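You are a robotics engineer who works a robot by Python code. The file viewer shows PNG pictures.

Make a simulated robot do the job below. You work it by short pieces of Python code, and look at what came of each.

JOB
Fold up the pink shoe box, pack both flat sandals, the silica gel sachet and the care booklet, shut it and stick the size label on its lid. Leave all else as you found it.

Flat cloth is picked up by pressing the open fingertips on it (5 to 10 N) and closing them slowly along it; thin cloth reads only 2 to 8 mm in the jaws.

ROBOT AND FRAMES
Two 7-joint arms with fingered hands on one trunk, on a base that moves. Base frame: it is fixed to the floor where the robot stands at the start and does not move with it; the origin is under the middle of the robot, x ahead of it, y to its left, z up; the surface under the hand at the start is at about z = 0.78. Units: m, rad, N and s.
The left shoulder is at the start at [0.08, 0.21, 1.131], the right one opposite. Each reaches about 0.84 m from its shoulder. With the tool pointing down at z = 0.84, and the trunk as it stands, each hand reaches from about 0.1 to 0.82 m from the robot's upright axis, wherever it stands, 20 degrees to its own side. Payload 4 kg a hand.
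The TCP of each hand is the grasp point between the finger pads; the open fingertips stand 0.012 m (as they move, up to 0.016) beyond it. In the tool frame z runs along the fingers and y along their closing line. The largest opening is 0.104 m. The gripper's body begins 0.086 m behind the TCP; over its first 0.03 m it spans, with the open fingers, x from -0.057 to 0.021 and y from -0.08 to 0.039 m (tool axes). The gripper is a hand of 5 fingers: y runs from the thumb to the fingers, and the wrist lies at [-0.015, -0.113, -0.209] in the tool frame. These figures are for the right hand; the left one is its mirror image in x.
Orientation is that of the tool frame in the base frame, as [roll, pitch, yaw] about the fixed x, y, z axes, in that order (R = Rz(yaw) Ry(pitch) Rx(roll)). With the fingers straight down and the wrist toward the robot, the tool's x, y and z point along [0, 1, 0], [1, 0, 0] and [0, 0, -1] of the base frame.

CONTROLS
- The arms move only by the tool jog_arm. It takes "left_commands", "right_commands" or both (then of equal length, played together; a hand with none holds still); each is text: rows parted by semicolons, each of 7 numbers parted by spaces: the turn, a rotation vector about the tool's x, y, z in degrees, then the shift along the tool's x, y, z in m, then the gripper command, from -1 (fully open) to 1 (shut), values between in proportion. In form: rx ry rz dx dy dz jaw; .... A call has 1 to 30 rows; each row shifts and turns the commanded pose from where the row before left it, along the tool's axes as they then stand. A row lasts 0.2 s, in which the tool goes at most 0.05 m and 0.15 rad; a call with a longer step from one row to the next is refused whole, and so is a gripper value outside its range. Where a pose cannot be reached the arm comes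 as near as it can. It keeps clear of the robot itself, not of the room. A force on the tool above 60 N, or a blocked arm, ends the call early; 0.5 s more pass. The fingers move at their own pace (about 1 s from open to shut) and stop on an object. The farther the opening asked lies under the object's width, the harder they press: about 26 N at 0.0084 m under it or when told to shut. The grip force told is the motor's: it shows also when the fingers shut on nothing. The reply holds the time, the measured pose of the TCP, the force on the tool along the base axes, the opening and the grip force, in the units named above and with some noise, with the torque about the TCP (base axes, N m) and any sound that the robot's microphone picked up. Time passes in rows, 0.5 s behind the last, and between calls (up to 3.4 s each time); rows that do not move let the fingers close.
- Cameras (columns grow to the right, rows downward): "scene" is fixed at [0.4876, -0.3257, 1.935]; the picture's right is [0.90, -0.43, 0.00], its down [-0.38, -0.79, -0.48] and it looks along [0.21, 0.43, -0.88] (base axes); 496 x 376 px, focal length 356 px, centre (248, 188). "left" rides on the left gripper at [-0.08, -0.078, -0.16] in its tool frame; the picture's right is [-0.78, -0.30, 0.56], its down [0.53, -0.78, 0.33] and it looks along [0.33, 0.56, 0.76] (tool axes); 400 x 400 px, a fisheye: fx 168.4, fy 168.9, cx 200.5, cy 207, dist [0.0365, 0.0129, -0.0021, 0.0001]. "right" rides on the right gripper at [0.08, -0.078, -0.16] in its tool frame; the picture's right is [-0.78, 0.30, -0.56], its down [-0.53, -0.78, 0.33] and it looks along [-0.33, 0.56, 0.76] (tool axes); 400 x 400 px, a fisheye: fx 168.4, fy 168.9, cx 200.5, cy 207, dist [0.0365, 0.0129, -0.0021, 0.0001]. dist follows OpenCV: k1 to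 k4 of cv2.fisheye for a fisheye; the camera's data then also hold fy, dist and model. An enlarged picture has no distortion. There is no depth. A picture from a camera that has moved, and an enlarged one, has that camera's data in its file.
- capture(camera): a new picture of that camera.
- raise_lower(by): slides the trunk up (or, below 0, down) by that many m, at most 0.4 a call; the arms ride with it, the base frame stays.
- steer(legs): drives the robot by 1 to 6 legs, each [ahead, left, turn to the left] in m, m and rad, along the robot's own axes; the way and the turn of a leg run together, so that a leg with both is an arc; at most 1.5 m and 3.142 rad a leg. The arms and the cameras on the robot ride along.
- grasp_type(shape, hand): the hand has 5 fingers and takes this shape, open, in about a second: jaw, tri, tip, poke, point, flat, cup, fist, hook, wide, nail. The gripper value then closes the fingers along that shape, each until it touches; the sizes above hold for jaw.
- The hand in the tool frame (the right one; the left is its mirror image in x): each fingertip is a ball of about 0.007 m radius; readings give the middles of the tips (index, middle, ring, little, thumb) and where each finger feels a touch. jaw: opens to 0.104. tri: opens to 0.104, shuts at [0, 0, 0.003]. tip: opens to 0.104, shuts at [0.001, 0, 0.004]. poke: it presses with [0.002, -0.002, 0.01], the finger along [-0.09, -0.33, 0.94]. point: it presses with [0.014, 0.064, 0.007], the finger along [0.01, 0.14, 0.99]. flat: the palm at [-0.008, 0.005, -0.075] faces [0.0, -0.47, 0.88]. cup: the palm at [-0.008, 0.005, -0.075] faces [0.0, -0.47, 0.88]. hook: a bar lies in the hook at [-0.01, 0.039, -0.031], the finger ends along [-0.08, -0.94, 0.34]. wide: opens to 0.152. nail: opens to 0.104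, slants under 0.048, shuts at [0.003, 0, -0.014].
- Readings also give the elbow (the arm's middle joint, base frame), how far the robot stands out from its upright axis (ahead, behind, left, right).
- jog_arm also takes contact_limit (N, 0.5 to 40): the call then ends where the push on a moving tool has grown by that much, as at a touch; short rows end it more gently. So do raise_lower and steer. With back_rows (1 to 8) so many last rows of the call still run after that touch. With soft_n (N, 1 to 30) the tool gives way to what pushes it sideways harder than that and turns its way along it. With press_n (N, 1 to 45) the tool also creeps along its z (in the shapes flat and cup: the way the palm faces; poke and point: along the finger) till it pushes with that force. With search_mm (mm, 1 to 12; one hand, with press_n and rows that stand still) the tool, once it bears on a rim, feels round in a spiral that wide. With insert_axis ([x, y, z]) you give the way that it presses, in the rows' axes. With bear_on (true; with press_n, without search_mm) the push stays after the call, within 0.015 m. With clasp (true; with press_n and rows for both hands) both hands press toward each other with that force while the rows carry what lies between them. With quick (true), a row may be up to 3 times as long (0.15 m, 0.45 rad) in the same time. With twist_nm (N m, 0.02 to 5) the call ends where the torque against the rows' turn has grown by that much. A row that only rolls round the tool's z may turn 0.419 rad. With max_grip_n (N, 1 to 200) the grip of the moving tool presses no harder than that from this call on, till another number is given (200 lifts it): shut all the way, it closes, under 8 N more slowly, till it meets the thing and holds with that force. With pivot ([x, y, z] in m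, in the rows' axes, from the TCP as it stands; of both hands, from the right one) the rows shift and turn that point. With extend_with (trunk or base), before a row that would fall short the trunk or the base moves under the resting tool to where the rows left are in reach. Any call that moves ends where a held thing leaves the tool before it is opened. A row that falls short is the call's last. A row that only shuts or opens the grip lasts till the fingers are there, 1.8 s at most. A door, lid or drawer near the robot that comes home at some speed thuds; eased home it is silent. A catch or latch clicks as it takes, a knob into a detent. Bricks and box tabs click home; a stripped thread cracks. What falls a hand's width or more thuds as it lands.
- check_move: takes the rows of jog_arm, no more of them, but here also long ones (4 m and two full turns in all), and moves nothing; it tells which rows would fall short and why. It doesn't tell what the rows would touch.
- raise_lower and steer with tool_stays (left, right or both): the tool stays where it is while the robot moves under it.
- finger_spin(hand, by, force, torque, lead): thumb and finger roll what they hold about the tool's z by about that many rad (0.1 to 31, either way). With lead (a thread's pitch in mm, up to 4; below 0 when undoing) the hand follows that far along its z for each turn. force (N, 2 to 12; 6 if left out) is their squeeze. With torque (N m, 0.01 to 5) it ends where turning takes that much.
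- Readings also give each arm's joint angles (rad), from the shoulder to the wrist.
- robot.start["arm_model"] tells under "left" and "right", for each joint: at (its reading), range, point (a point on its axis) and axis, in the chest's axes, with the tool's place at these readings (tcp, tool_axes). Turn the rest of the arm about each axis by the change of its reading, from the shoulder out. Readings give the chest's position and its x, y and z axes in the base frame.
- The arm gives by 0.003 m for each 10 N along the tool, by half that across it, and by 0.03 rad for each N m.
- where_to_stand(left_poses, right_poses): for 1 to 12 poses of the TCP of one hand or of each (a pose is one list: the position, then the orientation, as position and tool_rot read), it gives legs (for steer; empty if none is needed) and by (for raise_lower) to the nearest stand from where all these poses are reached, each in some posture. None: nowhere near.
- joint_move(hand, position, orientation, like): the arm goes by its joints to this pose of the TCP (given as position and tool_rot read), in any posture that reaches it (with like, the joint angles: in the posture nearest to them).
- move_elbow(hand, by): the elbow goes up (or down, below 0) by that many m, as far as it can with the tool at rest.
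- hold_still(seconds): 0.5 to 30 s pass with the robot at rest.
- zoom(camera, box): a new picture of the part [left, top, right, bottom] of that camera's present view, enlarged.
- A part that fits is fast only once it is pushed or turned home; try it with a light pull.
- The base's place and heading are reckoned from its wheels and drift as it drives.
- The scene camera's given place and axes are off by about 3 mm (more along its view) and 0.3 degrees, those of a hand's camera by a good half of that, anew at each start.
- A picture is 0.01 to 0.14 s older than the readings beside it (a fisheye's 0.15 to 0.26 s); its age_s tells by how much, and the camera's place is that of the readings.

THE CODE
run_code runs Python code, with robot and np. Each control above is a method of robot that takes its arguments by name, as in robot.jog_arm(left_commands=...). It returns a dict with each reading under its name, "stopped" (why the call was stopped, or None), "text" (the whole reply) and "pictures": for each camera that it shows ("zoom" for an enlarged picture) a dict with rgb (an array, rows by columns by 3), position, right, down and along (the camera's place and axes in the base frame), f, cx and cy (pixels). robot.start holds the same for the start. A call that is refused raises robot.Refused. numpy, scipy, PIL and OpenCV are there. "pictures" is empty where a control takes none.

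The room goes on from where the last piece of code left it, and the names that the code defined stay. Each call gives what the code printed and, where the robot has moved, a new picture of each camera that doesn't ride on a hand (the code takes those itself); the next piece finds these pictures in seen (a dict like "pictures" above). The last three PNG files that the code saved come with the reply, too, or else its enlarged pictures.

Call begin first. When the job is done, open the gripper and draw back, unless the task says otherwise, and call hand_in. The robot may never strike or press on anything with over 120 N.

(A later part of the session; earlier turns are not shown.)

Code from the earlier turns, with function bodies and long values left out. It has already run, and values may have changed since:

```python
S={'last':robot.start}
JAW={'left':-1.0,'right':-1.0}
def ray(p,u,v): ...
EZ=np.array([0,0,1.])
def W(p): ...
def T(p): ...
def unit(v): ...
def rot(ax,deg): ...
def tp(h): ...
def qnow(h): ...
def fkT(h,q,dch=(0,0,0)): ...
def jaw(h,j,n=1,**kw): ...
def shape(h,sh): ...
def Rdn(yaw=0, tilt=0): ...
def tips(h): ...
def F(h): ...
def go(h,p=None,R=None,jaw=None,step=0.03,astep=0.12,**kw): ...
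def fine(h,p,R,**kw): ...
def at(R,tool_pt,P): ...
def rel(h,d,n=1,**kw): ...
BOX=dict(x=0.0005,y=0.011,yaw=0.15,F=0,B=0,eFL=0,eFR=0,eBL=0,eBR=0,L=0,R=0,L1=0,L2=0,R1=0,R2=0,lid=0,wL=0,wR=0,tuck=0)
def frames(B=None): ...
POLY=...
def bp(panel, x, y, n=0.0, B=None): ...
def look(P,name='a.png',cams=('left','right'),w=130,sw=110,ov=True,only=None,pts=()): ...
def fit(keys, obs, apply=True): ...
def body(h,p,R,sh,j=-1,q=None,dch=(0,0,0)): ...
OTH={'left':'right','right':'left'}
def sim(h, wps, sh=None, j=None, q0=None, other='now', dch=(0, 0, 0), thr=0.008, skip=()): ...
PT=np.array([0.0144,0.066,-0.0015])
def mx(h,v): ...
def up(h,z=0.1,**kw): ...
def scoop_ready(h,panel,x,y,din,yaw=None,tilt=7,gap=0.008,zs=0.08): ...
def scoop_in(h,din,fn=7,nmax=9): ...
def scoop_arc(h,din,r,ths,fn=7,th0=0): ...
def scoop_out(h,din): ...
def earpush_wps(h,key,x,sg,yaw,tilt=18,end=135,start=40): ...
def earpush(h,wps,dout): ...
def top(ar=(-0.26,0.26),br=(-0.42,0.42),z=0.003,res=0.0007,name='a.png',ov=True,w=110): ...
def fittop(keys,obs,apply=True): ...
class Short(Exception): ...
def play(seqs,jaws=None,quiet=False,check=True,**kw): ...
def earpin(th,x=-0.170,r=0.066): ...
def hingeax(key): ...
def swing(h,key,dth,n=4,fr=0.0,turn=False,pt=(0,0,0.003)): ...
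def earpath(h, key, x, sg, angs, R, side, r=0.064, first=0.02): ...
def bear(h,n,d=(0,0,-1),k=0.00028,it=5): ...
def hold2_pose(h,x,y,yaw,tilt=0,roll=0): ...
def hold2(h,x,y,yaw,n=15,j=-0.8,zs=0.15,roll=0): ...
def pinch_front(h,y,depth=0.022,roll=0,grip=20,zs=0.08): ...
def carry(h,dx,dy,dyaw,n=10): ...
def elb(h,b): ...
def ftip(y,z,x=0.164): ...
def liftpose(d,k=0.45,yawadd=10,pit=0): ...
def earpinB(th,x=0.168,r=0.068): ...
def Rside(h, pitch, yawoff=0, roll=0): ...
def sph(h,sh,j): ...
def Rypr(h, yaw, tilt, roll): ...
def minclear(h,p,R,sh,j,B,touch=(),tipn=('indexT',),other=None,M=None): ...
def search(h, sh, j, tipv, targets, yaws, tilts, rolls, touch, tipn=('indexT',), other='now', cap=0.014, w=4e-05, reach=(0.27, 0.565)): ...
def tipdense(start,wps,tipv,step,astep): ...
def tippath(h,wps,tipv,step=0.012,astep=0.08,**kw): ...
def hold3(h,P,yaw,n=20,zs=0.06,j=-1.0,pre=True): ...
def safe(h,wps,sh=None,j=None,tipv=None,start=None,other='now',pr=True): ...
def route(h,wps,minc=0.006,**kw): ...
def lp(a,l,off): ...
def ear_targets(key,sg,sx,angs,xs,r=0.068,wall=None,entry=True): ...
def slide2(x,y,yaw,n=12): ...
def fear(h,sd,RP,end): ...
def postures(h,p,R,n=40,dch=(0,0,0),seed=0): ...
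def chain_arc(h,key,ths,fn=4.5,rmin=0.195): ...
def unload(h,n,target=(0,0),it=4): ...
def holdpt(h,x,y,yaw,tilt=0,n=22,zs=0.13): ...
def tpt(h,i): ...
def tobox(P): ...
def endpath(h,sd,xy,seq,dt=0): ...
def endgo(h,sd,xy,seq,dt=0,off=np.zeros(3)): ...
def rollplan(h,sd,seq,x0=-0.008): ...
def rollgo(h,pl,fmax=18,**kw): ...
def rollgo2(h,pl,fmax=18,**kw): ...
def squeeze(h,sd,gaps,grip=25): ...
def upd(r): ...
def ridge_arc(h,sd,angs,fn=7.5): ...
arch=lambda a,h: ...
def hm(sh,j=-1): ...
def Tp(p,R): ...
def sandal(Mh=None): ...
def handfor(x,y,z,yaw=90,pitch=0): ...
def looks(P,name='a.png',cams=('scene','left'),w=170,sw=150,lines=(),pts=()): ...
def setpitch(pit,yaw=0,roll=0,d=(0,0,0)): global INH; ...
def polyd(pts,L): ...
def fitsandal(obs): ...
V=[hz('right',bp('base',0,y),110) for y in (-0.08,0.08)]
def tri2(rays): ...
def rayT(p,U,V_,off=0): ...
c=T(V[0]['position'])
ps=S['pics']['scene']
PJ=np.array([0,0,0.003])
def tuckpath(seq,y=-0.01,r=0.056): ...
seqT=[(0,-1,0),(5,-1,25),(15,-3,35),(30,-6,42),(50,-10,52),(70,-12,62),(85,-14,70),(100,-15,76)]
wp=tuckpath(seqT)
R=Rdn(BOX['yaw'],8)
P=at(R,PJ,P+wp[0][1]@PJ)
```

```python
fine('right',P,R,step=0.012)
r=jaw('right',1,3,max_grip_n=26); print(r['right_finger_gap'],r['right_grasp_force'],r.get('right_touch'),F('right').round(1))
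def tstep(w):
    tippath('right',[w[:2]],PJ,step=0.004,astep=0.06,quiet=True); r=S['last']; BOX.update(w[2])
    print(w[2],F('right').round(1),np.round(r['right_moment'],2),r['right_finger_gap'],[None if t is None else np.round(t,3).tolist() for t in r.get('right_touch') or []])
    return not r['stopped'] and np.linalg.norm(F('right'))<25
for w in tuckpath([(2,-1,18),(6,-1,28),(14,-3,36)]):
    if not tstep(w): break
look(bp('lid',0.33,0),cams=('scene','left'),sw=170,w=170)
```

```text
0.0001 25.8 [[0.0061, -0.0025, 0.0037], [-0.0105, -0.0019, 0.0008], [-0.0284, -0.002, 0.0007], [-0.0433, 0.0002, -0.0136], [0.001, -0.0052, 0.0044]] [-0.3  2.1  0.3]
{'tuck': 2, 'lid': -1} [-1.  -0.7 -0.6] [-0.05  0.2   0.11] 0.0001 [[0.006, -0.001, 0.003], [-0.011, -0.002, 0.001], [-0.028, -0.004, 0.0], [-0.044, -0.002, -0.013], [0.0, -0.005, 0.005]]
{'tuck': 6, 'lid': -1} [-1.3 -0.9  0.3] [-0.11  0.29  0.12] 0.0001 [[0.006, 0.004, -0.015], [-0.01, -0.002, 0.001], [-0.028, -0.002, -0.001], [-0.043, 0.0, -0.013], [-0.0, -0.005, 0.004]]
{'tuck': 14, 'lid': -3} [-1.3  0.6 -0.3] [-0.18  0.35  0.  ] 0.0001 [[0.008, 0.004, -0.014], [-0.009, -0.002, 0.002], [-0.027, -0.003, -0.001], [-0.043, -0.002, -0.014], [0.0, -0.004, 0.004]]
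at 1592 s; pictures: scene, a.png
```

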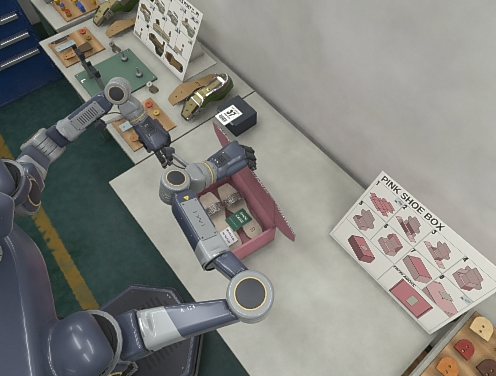

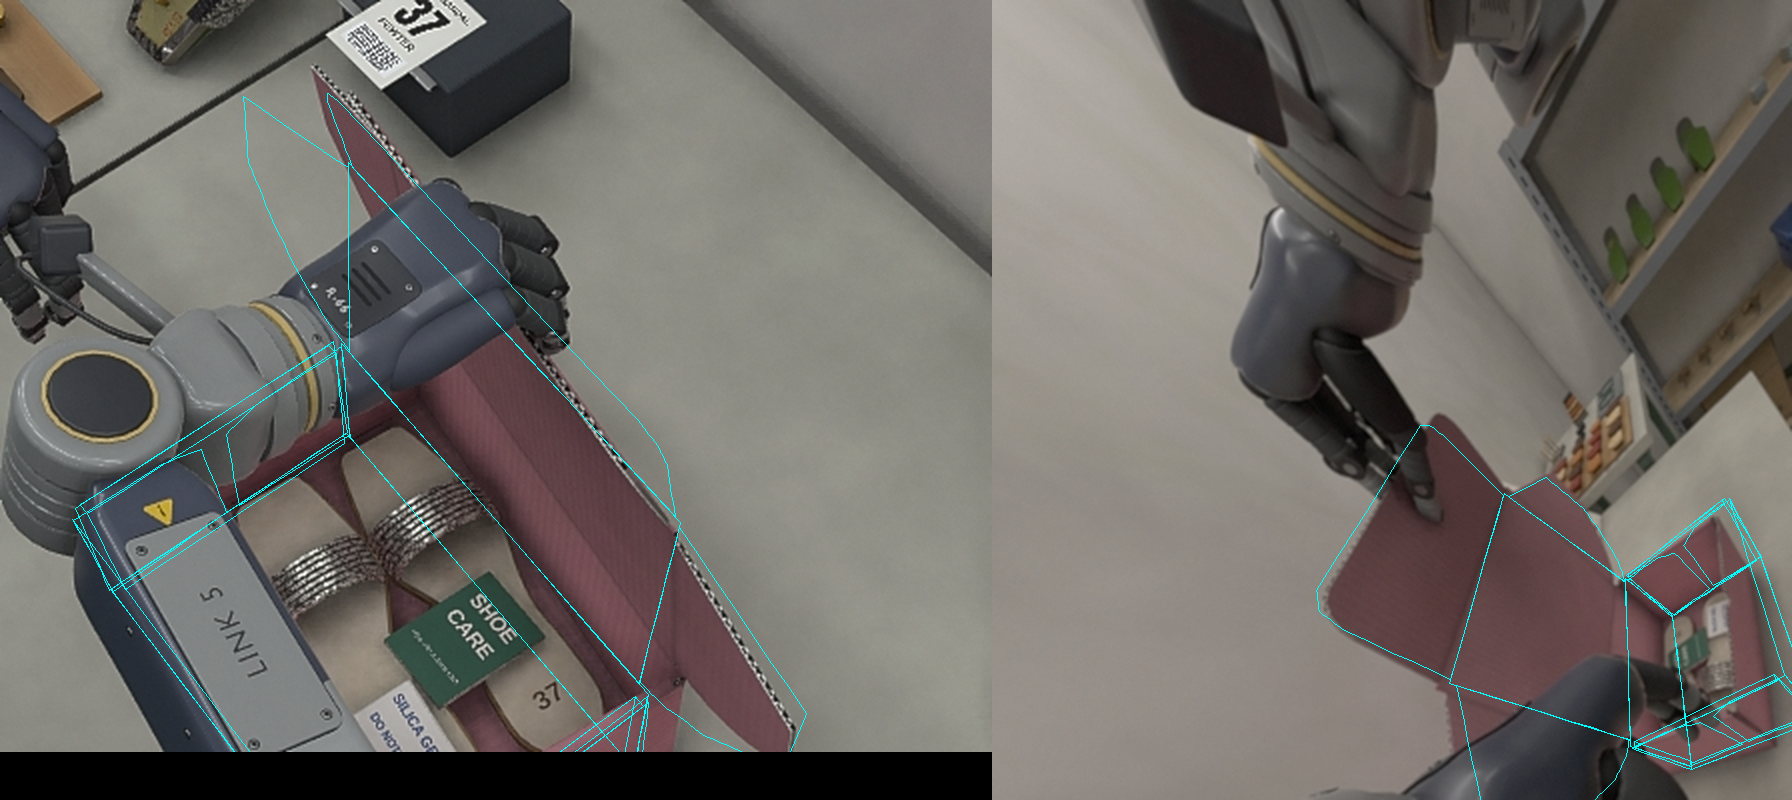

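```python
BOX.update(x=0.005,yaw=-7,lid=8,tuck=12)
fit(['x','y','yaw','lid','tuck'],[('scene','R',0.0905,-0.256,686,681),('scene','wL',0.332,0.235,314,66),('scene','wR',0.332,-0.235,795,727),('left','F',-0.197,-0.143,1716,516),('left','R',0.0905,-0.256,1615,582),('left','lid',0.3725,0.135,1443,686),('left','lid',0.3725,-0.135,1508,496),('left','tuck',0.448,-0.126,1440,414),('left','tuck',0.448,0.126,1327,612)])
p,R=tp('right'); print((np.linalg.inv(frames()['tuck'])@np.r_[p+R@PJ,1]).round(4))
look(bp('lid',0.27,0),cams=('scene','left'),sw=200,w=170)
```

```text
{'x': np.float64(0.0147), 'y': np.float64(0.0159), 'yaw': np.float64(-7.2332), 'lid': np.float64(7.0424), 'tuck': np.float64(15.7295)} resid [ 2.  3. -4.  2.  2.  3. -1.  1.  1.  0. -6.  4. -1. -7.  4. -0. -1.  7.]
[ 0.4317 -0.0075 -0.0025  1.    ]
at 1592 s; pictures: a.png
```

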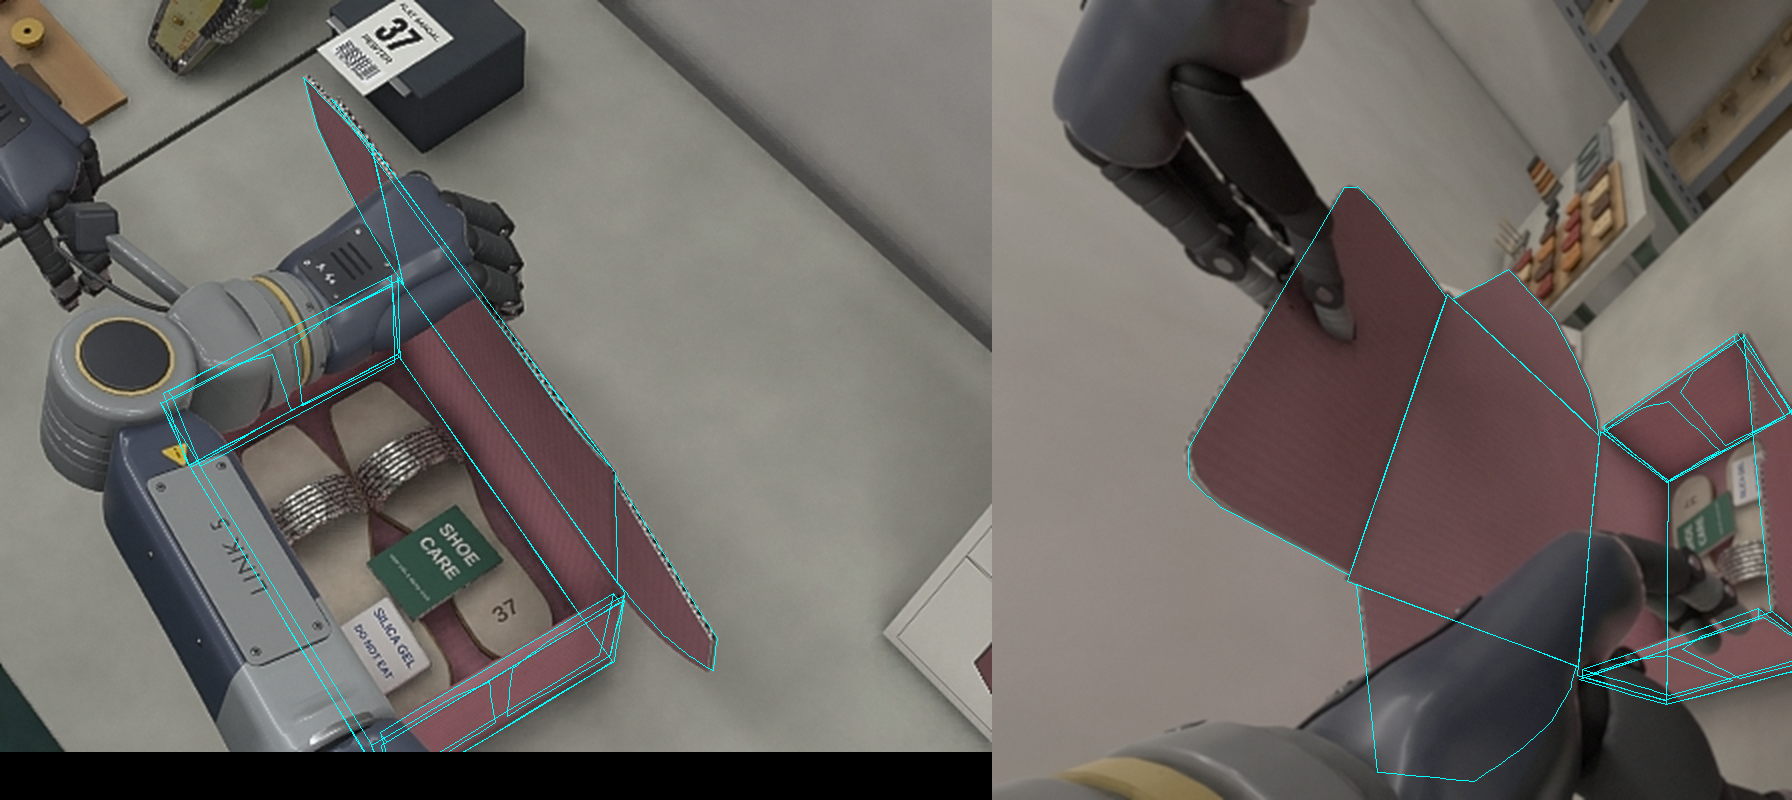

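```python
M=frames()['base']; ex=M[:3,0]; ey=M[:3,1]
R36=tp('right')[1]
def tuckpath(seq,y=-0.0075,r=0.059,n=-0.002):
    out=[]
    for th,lam,tilt in seq:
        ch=dict(tuck=th,lid=lam); B=dict(BOX); B.update(ch); R=rot(-ey,tilt-36)@R36
        out.append((at(R,PJ,bp('tuck',0.3725+r,y,n,B)),R,ch))
    return out
wp=tuckpath([(24,6,38),(32,4,42),(42,2,48),(52,0,54),(65,-3,61),(80,-6,69),(95,-9,76)])
q=sim('right',wp,'jaw',1,thr=0.03,skip=('tuck',))
for w in wp[:4]:
    if not tstep(w): break
look(bp('lid',0.27,0),cams=('scene','left'),sw=200,w=170)
```

```text
[0.067 0.001 0.34 ] {'tuck': 24, 'lid': 6} q [ 0.3  1.5 -1.5  1.7  0.2 -1.5  1.5]  []
[0.068 0.001 0.337] {'tuck': 32, 'lid': 4} q [ 0.3  1.5 -1.5  1.8  0.1 -1.5  1.5]  []
[0.067 0.002 0.332] {'tuck': 42, 'lid': 2} q [ 0.3  1.4 -1.6  1.8 -0.1 -1.5  1.5]  []
[0.067 0.002 0.326] {'tuck': 52, 'lid': 0} q [ 0.3  1.2 -1.6  1.8 -0.3 -1.5  1.5]  []
[0.07  0.001 0.317] {'tuck': 65, 'lid': -3} q [ 0.3  1.1 -1.6  1.7 -0.6 -1.5  1.5]  []
[0.073 0.001 0.304] {'tuck': 80, 'lid': -6} q [ 0.3  1.  -1.6  1.7 -0.9 -1.4  1.6]  []
[0.079 0.    0.29 ] {'tuck': 95, 'lid': -9} q [ 0.3  0.9 -1.6  1.5 -1.1 -1.3  1.7]  []
{'tuck': 24, 'lid': 6} [0.2 0.7 0.4] [-0.12  0.3   0.02] 0.0001 [[0.007, 0.004, -0.016], [-0.011, -0.002, 0.002], [-0.026, -0.003, -0.002], [-0.042, -0.002, -0.014], [0.0, -0.006, 0.004]]
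{'tuck': 32, 'lid': 4} [-1.3 -0.1  0.1] [-0.12  0.38  0.05] 0.0001 [[0.008, 0.004, -0.015], [-0.011, -0.002, 0.001], [-0.027, -0.003, -0.002], [-0.043, -0.001, -0.013], [0.0, -0.005, 0.005]]
{'tuck': 42, 'lid': 2} [-1.3  0.3  1.3] [-0.14  0.38  0.01] 0.0001 [[0.008, 0.005, -0.016], [-0.011, -0.002, 0.0], [-0.027, -0.003, -0.002], [-0.043, -0.001, -0.014], [-0.001, -0.005, 0.004]]
  !! right off by [-0.0016 -0.0002  0.0062] 0.012 F [-2.1 -0.5  5.4]
{'tuck': 52, 'lid': 0} [-2.1 -0.5  5.4] [-0.1   0.28  0.02] 0.0001 [[0.008, 0.004, -0.015], [-0.01, -0.002, 0.001], [-0.027, -0.003, -0.002], [-0.043, -0.002, -0.013], [-0.001, -0.005, 0.004]]
at 1595 s; pictures: scene, a.png
```

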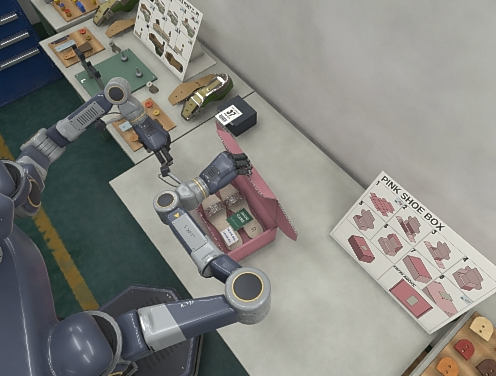

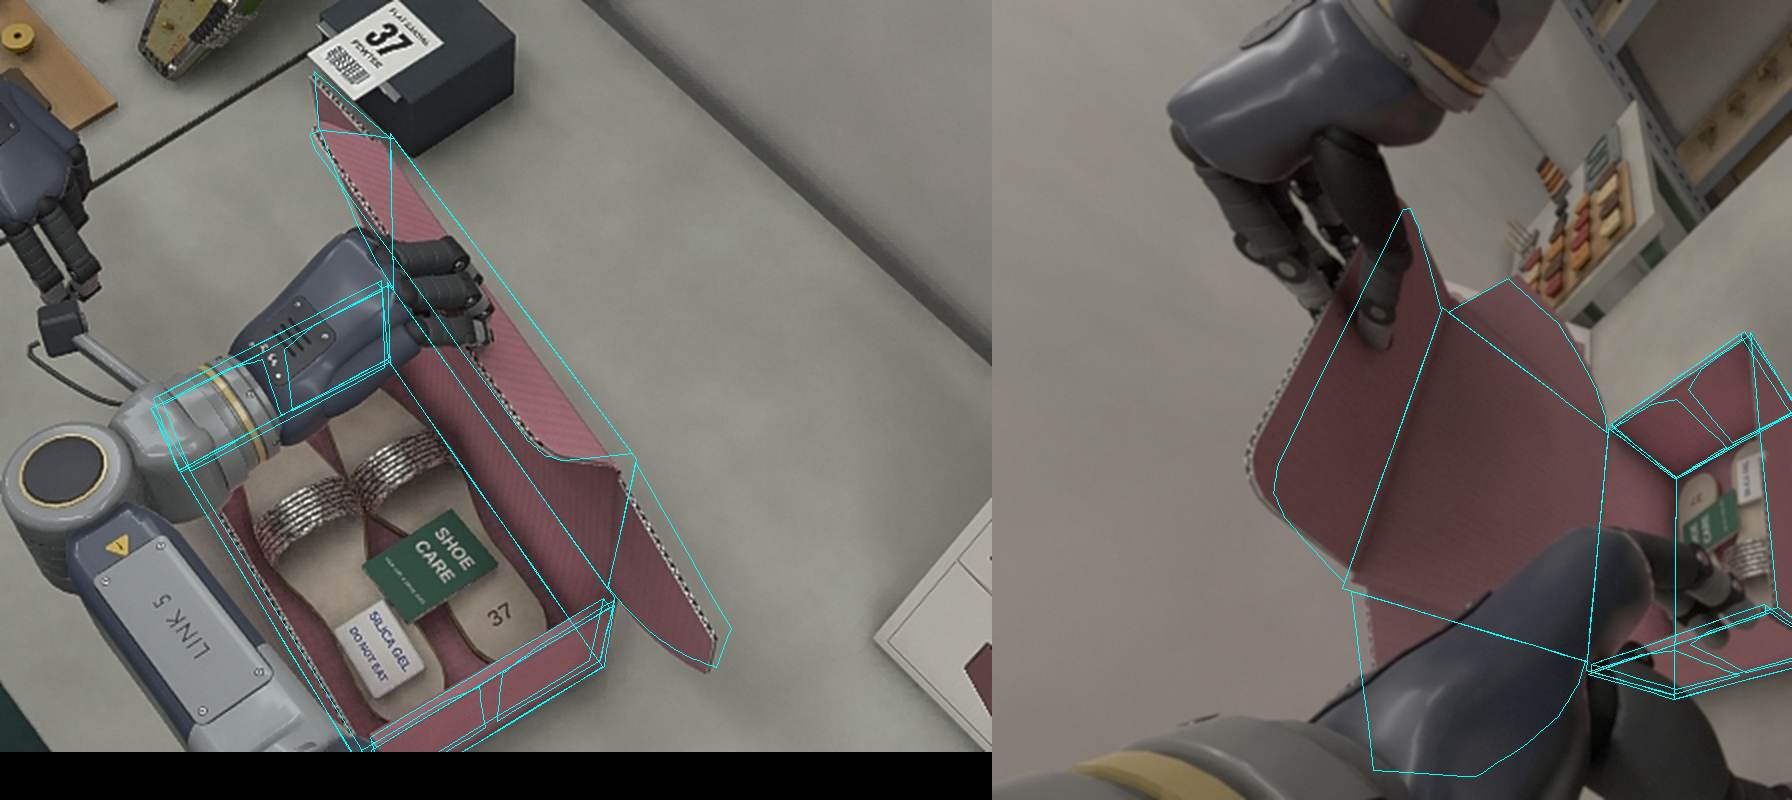

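```python
for w in wp[4:]+tuckpath([(104,-10,82)]):
    if not tstep(w): break
look(bp('lid',0.27,0),cams=('scene','left'),sw=200,w=170)
```

```text
!! right off by [-0.0006  0.0006  0.0056] 0.005 F [-1.8 -1.   6.3]
{'tuck': 65, 'lid': -3} [-1.8 -1.   6.3] [-0.18  0.06 -0.01] 0.0001 [[0.006, 0.0, 0.004], [-0.01, -0.0, 0.002], [-0.027, -0.002, -0.001], [-0.043, -0.002, -0.014], [0.0, -0.004, 0.004]]
  !! right off by [-0.0017 -0.0003  0.0064] 0.007 F [-0.6 -2.5  6.6]
{'tuck': 80, 'lid': -6} [-0.6 -2.5  6.6] [-0.1  -0.03  0.  ] 0.0001 [[0.006, 0.0, 0.004], [-0.01, -0.001, 0.001], [-0.027, -0.003, -0.001], [-0.042, -0.003, -0.012], [-0.0, -0.003, 0.003]]
{'tuck': 95, 'lid': -9} [-0.7 -0.7  6.6] [-0.02 -0.08 -0.05] 0.0001 [[0.007, 0.0, 0.004], [-0.011, -0.001, 0.002], [-0.027, -0.003, 0.0], [-0.043, -0.006, -0.012], [0.0, -0.003, 0.003]]
  !! right off by [-0.0006  0.0002  0.0068] 0.009 F [-1.3 -1.7  6. ]
{'tuck': 104, 'lid': -10} [-1.3 -1.7  6. ] [-0.1  -0.14 -0.03] 0.0001 [[0.006, 0.0, 0.005], [-0.01, -0.002, 0.003], [-0.027, -0.003, -0.0], [-0.042, -0.005, -0.012], [-0.0, -0.004, 0.002]]
at 1600 s; pictures: scene, a.png
```

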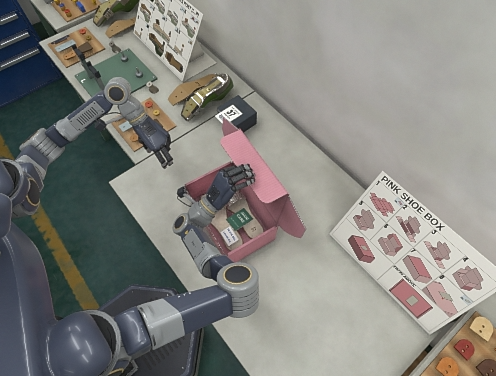

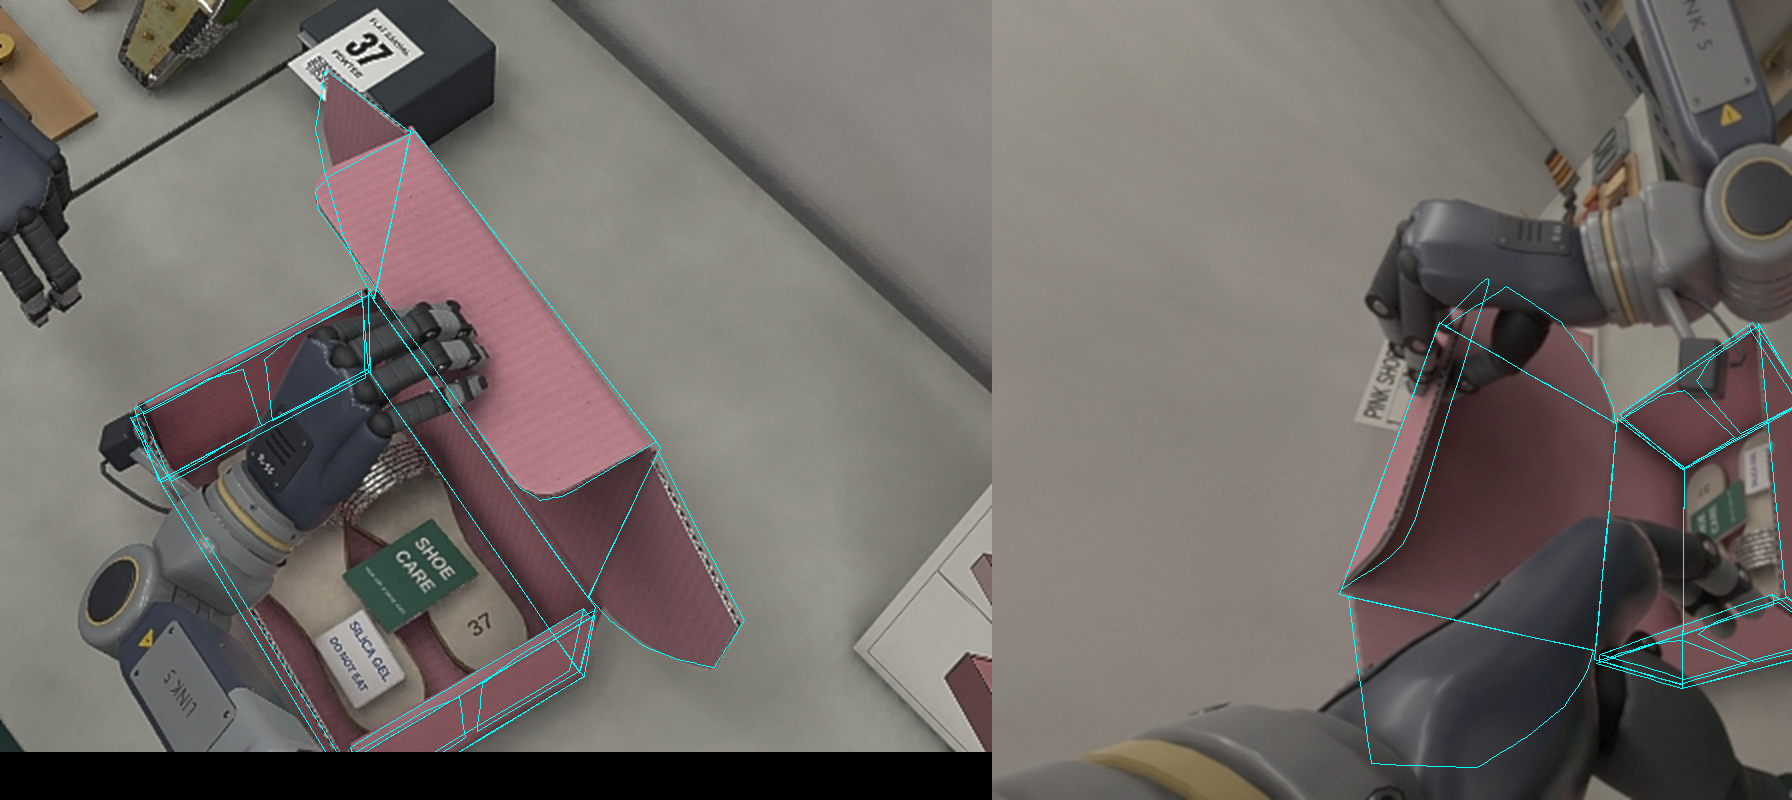

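```python
for w in tuckpath([(85,-6,73),(70,-2,66)]): tstep(w)
r=jaw('right',0.1,3); print(r.get('right_touch'))
p,R=tp('right'); rel('right',-R[:,2]*0.05,4)
BOX.update(tuck=65,lid=-1)
route('right',[(np.array([-0.05,-0.12,0.36]),Rdn(10,40)),(np.array([-0.04,-0.27,0.33]),Rdn(35,15))])
look(bp('lid',0.22,0),cams=('scene','left'),sw=200,w=190)
```

```text
{'tuck': 85, 'lid': -6} [-0.3 -1.6  3.3] [-0.05 -0.04 -0.01] 0.0001 [[0.007, 0.0, 0.005], [-0.009, -0.002, 0.002], [-0.027, -0.004, 0.0], [-0.043, -0.006, -0.013], [-0.0, -0.004, 0.002]]
{'tuck': 70, 'lid': -2} [ 0.5 -0.  -0.2] [-0.08  0.07  0.  ] 0.0001 [[0.007, 0.001, 0.003], [-0.011, -0.002, 0.003], [-0.027, -0.003, 0.0], [-0.043, -0.004, -0.013], [0.0, -0.005, 0.003]]
None
clear: ['32 tuck/indexT', '71 tuck/indexT']
at 1611 s; pictures: scene, a.png
```

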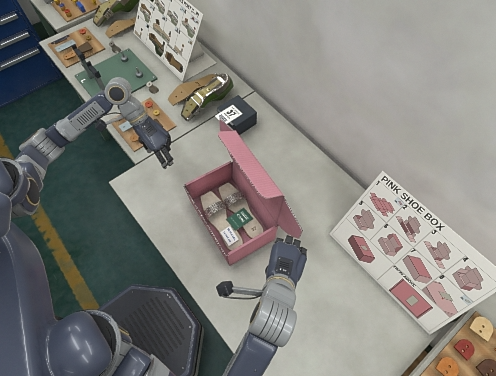

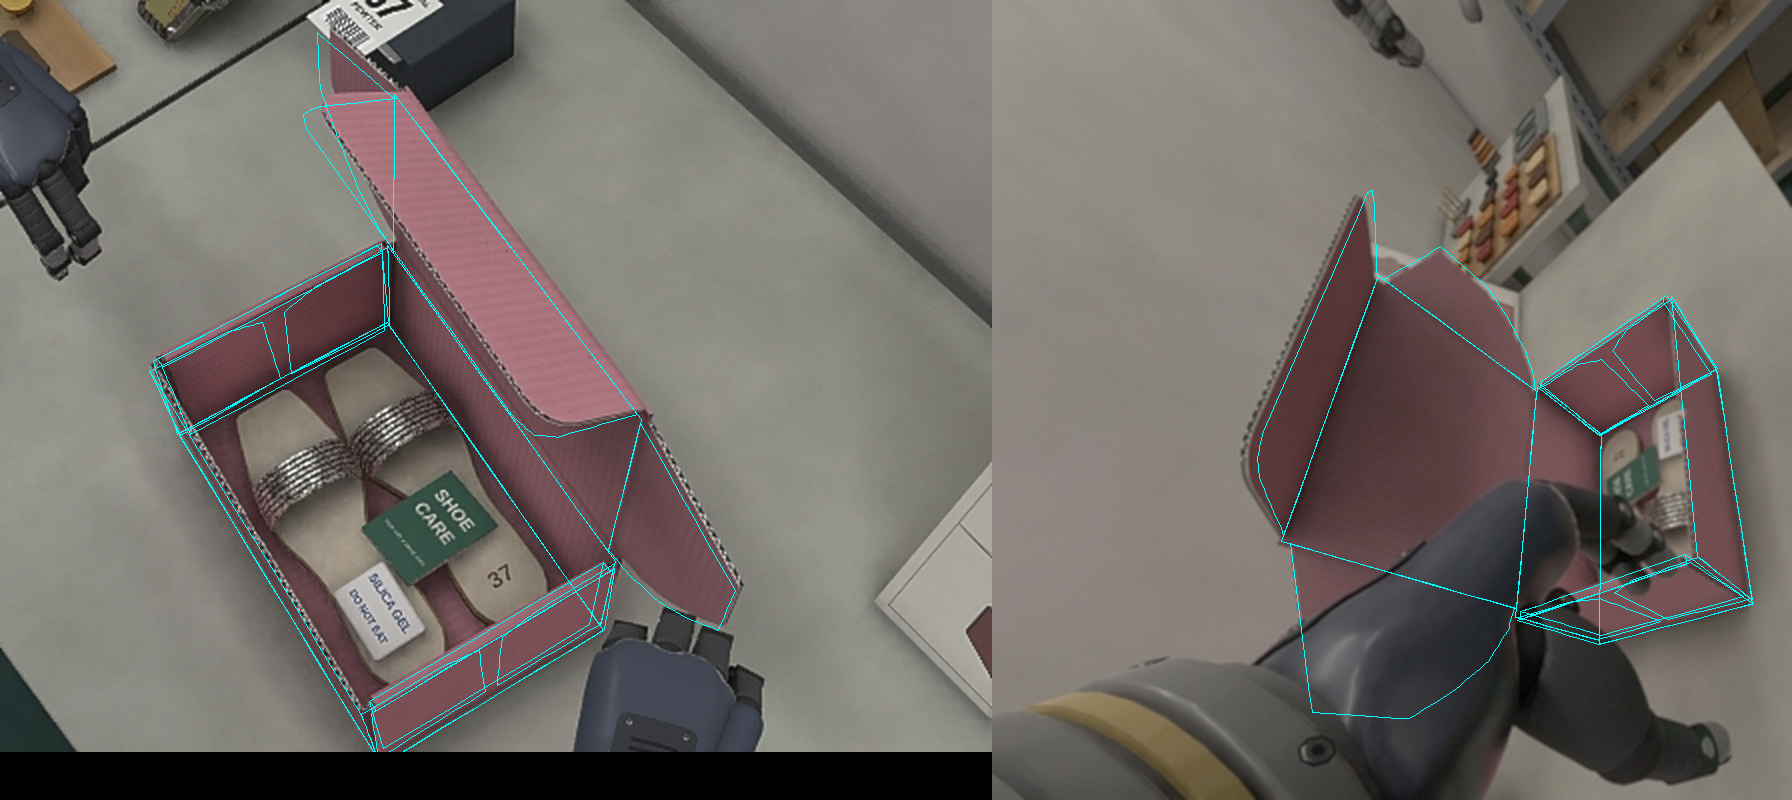

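```python
fit(['x','y','yaw','lid','tuck'],[('scene','R',0.0905,-0.256,620,560),('scene','F',-0.197,0.143,153,368),('scene','F',-0.197,-0.143,364,709),('scene','wL',0.332,0.235,331,28),('scene','wR',0.332,-0.235,742,586),('scene','lid',0.3725,-0.135,649,413),('scene','tuck',0.448,-0.126,552,420),('left','F',-0.197,-0.143,1670,298),('left','lid',0.3725,0.135,1282,541),('left','lid',0.3725,-0.135,1377,276),('left','tuck',0.448,-0.126,1358,197),('left','tuck',0.448,0.126,1246,468)])
M=frames()['base']; ex=M[:3,0]; ey=M[:3,1]
print(PT)
def wingt(sd,ths,r=0.085,lx=0.31):
    sg=1 if sd=='L' else -1; out=[]
    for th in ths:
        ch={'w'+sd:th}; B=dict(BOX); B.update(ch); out.append((bp('w'+sd,lx,sg*(0.135+r),-0.009,B),ch))
    return out
Rh=Rdn(BOX['yaw']-3,0); Ph=bp('F',-0.197+0.03,0.03)
qh=sim('left',[(Ph,Rh)],'jaw',1,other=None,thr=0.02)
ob=body('left',Ph,Rh,'jaw',1,qh)
PTc=np.array([0.014,0.063,0.0])
wpR=search('right','point',-1,PTc,wingt('R',[0,20,45,70,90,110,130]),[40,55,70,85,100,115],[0,15,30,45,60],[-20,0,20,40],('wR',),other=ob)
q=sim('right',wpR,'point',-1,other=ob,thr=0.012)
```

```text
{'x': np.float64(0.0185), 'y': np.float64(0.0161), 'yaw': np.float64(-7.4552), 'lid': np.float64(-2.3674), 'tuck': np.float64(63.5864)} resid [-1.  6.  2. -2.  1.  1. -4. -1.  2. -1.  3.  0. -3.  4. -1.  1. -5.  5. -3.  4.  4. -2. -4. -4.]
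[ 0.0144  0.066  -0.0015]
[-0.071  0.058  0.079]  q [ 0.7  0.6 -1.5  1.8  0.2 -1.4  0.7]  ['F/middleT -4']
{'wR': 0} (40, 0, 20) 8 wR/indexM
{'wR': 20} (40, 15, 40) 15 wR/indexM
{'wR': 45} (40, 15, 40) 18 wR/indexM
{'wR': 70} (40, 15, 40) 18 wR/indexM
{'wR': 90} (40, 15, 40) 17 wR/indexM
{'wR': 110} (40, 30, 40) 17 wR/indexM
{'wR': 130} (40, 45, 40) 16 wR/indexM
[ 0.06  -0.267  0.216] {'wR': 0} q [ 0.8  1.2 -1.   0.9  1.6 -1.5 -0.6]  ['wR/indexT 3']
[ 0.033 -0.256  0.198] {'wR': 20} q [ 0.8  1.1 -0.9  0.8  1.9 -1.6 -0.8]  ['wR/indexT 2']
[ 0.003 -0.236  0.201] {'wR': 45} q [ 0.9  1.  -0.9  1.   1.8 -1.5 -0.6]  ['wR/indexT 1']
[-0.016 -0.204  0.203] {'wR': 70} q [ 1.   0.9 -1.   1.2  1.8 -1.5 -0.5]  ['wR/indexT -0']
[-0.021 -0.175  0.203] {'wR': 90} q [ 1.   0.9 -1.   1.3  1.8 -1.4 -0.5]  ['wR/indexT -1']
[-0.008 -0.14   0.189] {'wR': 110} q [ 0.9  0.7 -0.9  1.3  1.8 -1.3 -0.8]  ['wR/indexT -1']
[ 0.016 -0.107  0.176] {'wR': 130} q [ 0.7  0.6 -0.8  1.1  2.  -1.3 -1.1]  ['wR/indexT -0']
at 1611 s; pictures: none, as the robot has not moved
```

```python
def holdfront(h,y,n=18):
    sg=1 if h=='left' else -1
    R=Rdn(BOX['yaw']+sg*-3*0,0); P=bp('F',-0.197+0.032,y)
    route(h,[(P+EZ*0.09,R)])
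    if S['last'][h+'_shape']!='jaw': shape(h,'jaw')
    go(h,P+EZ*0.05,R,jaw=0.35); fine(h,P,R,step=0.012); jaw(h,1,2,max_grip_n=26)
    print(h,'hold',unload(h,n,it=7),S['last'][h+'_grasp_force'],tobox(tp(h)[0]))
route('left',[(np.array([-0.08,0.16,0.2]),Rdn(-40,0))])
holdfront('left',0.02)
shape('right','point'); JAW['right']=-1
look(bp('lid',0.22,-0.05),cams=('scene','right'),sw=200,w=190)
```

```text
clear: ['77 L1/middleT']
clear: ['60 F/thumbT']
left hold [-0.8  0.1 16.7] 26.1 [-0.0926  0.0206  0.0745]
at 1630 s; pictures: scene, a.png
```

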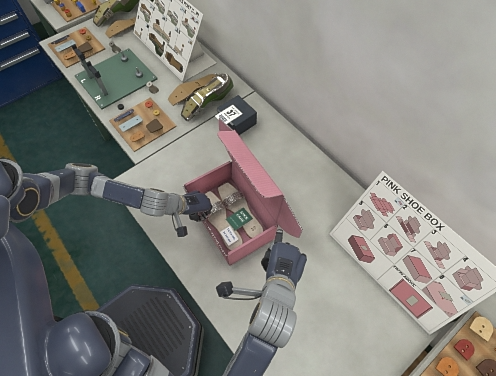

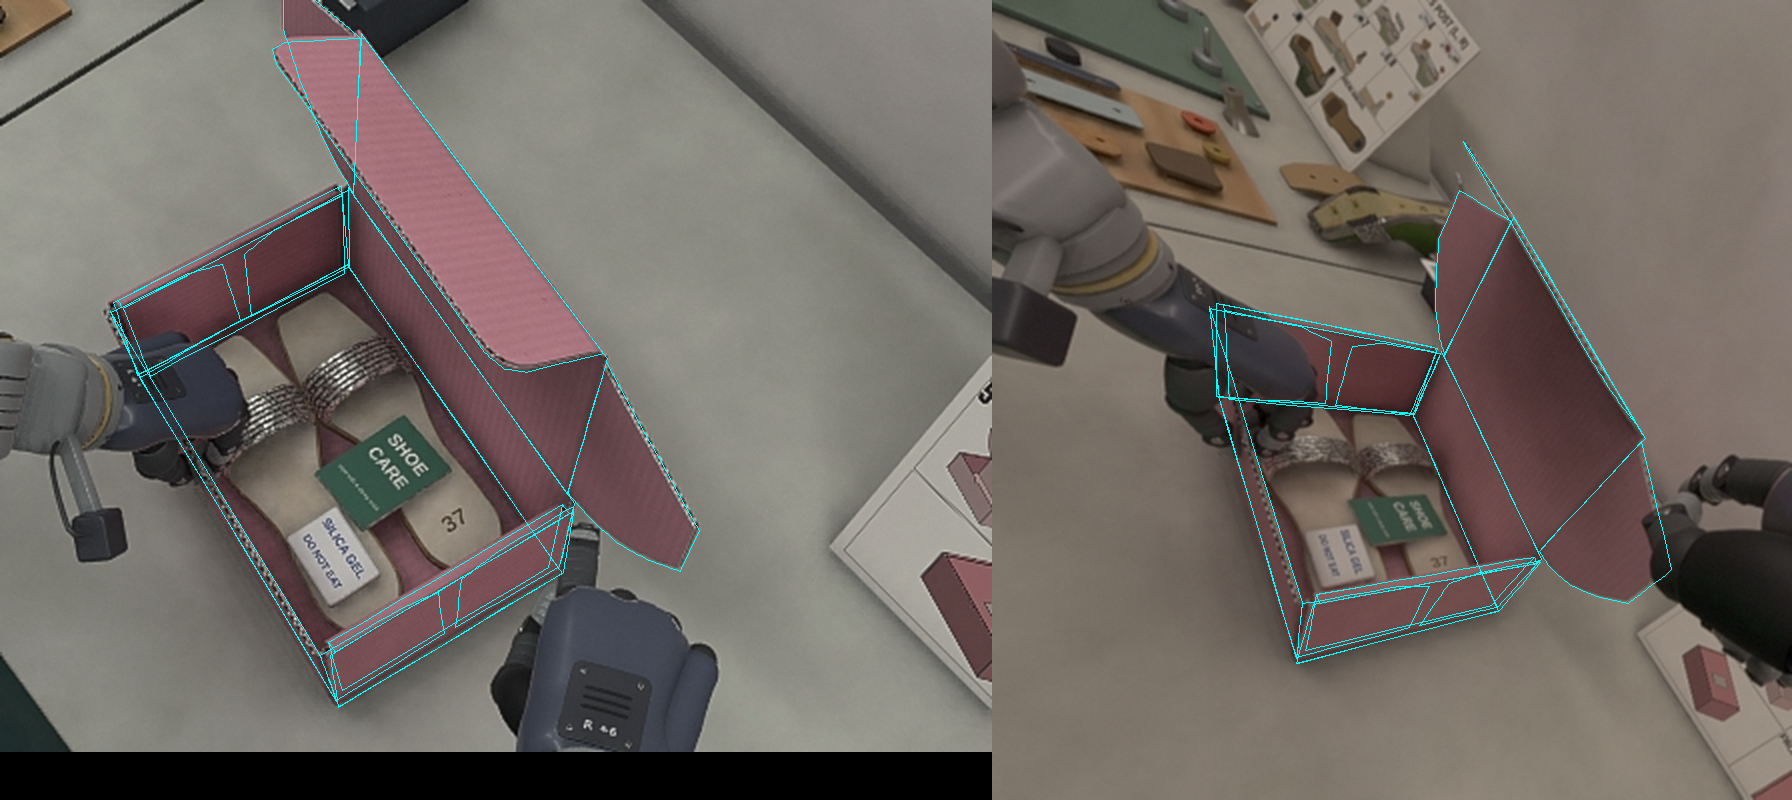

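```python
def wingwp(h,sd,seq,lx=0.31):
    sg=1 if sd=='L' else -1; out=[]
    for th,r,n,(a,b,c) in seq:
        ch={'w'+sd:th}; B=dict(BOX); B.update(ch); R=Rypr(h,-sg*a+(0 if sd=='R' else 2*BOX['yaw']*0),b,c)
        out.append((at(R,mx(h,PTc),bp('w'+sd,lx,sg*(0.135+r),n,B)),R,ch))
    return out
def winggo(h,wp):
    for w in wp:
        tippath(h,[w[:2]],mx(h,PTc),step=0.008,astep=0.06,quiet=True); BOX.update(w[2]); r=S['last']
        print(w[2],F(h).round(1),F(OTH[h]).round(1),(r.get(h+'_touch') or [None])[0])
        if r['stopped'] or np.linalg.norm(F(h))>10: print('halt'); return False
    return True
seqW=[(0,0.13,-0.025,(45,10,30)),(0,0.08,-0.02,(45,10,30)),(10,0.08,-0.009,(44,12,35)),(25,0.08,-0.009,(42,15,40)),(40,0.08,-0.009,(42,15,40)),(55,0.08,-0.009,(42,15,40)),(70,0.078,-0.009,(42,15,40)),(85,0.076,-0.009,(42,18,40)),(100,0.075,-0.009,(42,25,40))]
wp=wingwp('right','R',seqW); q=sim('right',wp,'point',-1,thr=0.012)
route('right',[(wp[0][0]+[0,-0.03,0.05],wp[0][1]),wp[0][:2],wp[1][:2]],minc=0.004)
winggo('right',wp[2:])
look(bp('lid',0.22,-0.05),cams=('scene','left'),sw=200,w=190)
```

```text
[ 0.076 -0.315  0.202] {'wR': 0} q [ 0.6  1.3 -0.9  0.3  1.8 -1.7 -1.1]  []
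[ 0.077 -0.265  0.202] {'wR': 0} q [ 0.7  1.2 -0.9  0.5  1.8 -1.6 -0.9]  ['wR/thumbT 6']
[ 0.052 -0.26   0.201] {'wR': 10} q [ 0.7  1.2 -0.9  0.7  1.8 -1.6 -0.8]  ['wR/indexT 2']
[ 0.031 -0.251  0.199] {'wR': 25} q [ 0.8  1.1 -0.8  0.8  1.8 -1.6 -0.8]  ['wR/indexT 2']
[ 0.013 -0.239  0.2  ] {'wR': 40} q [ 0.9  1.  -0.9  0.9  1.8 -1.6 -0.7]  ['wR/indexT 1']
[-0.    -0.223  0.201] {'wR': 55} q [ 0.9  1.  -0.9  1.   1.8 -1.6 -0.6]  ['wR/indexT 0']
[-0.008 -0.204  0.202] {'wR': 70} q [ 0.9  0.9 -0.9  1.1  1.8 -1.5 -0.6]  ['wR/indexT -0']
[-0.009 -0.183  0.199] {'wR': 85} q [ 0.9  0.9 -0.9  1.2  1.8 -1.5 -0.6]  ['wR/indexT -1']
[-0.004 -0.161  0.193] {'wR': 100} q [ 0.9  0.8 -0.9  1.2  1.8 -1.4 -0.7]  ['wR/indexT -1']
clear: ['55 wR/indexT', '30 wR/indexT', '6 wR/thumbT']
{'wR': 10} [0.2 0.1 0.4] [-1.5 -1.8 14.7] [0.0174, 0.0601, 0.0018]
{'wR': 25} [ 1.   0.  -0.9] [-1.9 -1.9 14.4] [0.0185, 0.0597, 0.0029]
{'wR': 40} [ 0.4 -2.6  0.4] [-1.4 -1.2 14.8] [0.0181, 0.0591, 0.0031]
{'wR': 55} [ 2.3 -2.8  0.4] [-2.  -0.4 15.7] [0.0168, 0.0624, 0.0034]
{'wR': 70} [ 2.  -4.3  1.2] [-2.2 -0.7 15.2] [0.0169, 0.0647, 0.0043]
{'wR': 85} [ 1.6 -3.8 -0.1] [-1.4 -1.2 14.6] [0.0169, 0.0616, 0.004]
  !! right off by [ 0.0017 -0.0022  0.0045] 0.012 F [ 3.9 -5.2  5.2]
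{'wR': 100} [ 3.9 -5.2  5.2] [-3.4 -0.7 13.9] [0.0186, 0.0576, 0.004]
at 1641 s; pictures: scene, a.png
```

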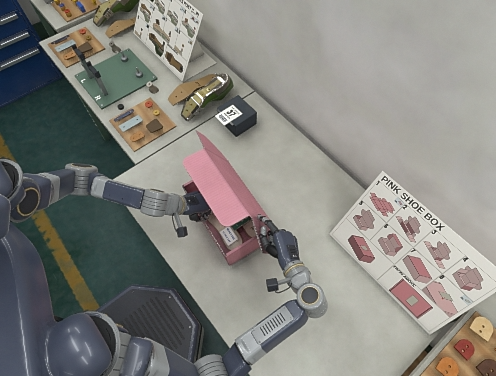

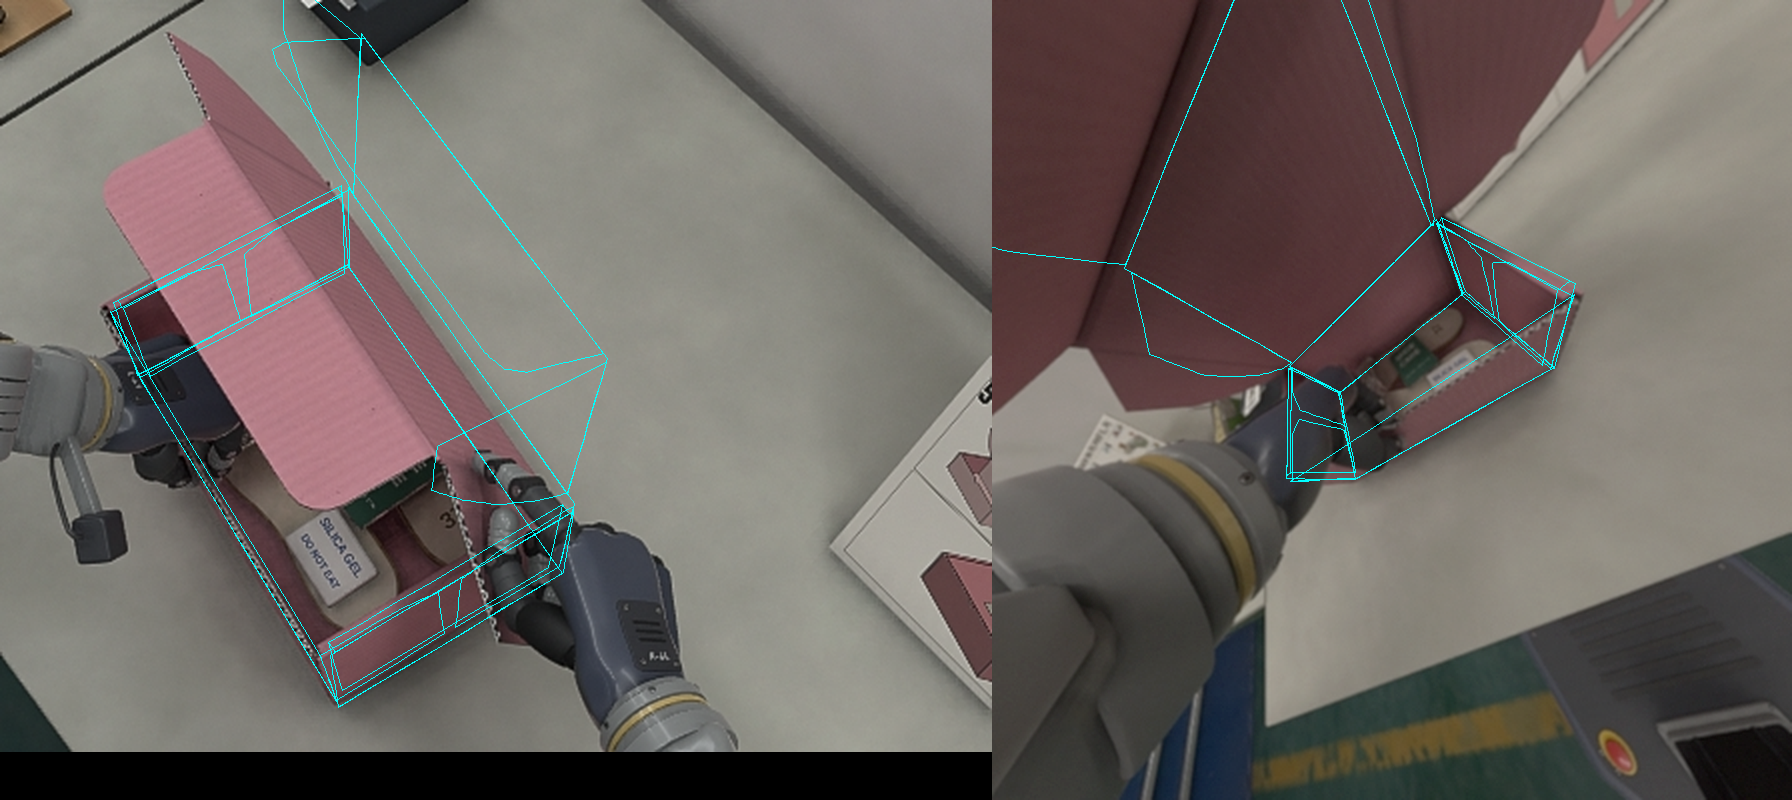

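```python
BOX.update(lid=28,wR=20)
fit(['lid','wR','wL','tuck','B'],[('scene','lid',0.3725,0.135,209,123),('scene','lid',0.3725,-0.135,445,462),('scene','wL',0.332,0.235,167,33),('scene','wR',0.332,-0.235,497,641),('scene','tuck',0.448,-0.126,312,506),('scene','tuck',0.448,0.126,107,180),('left','lid',0.3725,0.135,1076,345),('left','wL',0.332,0.235,1126,409)])
print((np.linalg.inv(frames()['wR'])@np.r_[tips('right')[0],1]).round(3))
B0=dict(BOX)
rel('right',ex*0.02-ey*0.02+EZ*0.005,4); print(F('right').round(1))
rel('right',ex*0.04-ey*0.04,6); print(F('right').round(1),S['last'].get('right_touch'))
rel('right',ex*0.035-ey*0.04,4); print(F('right').round(1),S['last'].get('right_touch'))
BOX.update(lid=8,wR=5)
look(bp('lid',0.22,-0.05),cams=('scene','left'),sw=200,w=230)
```

```text
{'lid': np.float64(2.4632), 'wR': np.float64(21.8894), 'wL': np.float64(-3.2636), 'tuck': np.float64(62.6825), 'B': np.float64(107.1913)} resid [ 2. -0. -2.  1.  3.  4.  2.  9.  5.  3. -1. -2.  5. -3.  5.  0.]
[ 0.327 -0.127 -0.012  1.   ]
[ 1.7 -0.7  0.4]
[ 1.   0.  -0.4] None
[-0.2  0.7 -0.5] None
at 1646 s; pictures: scene, a.png
```

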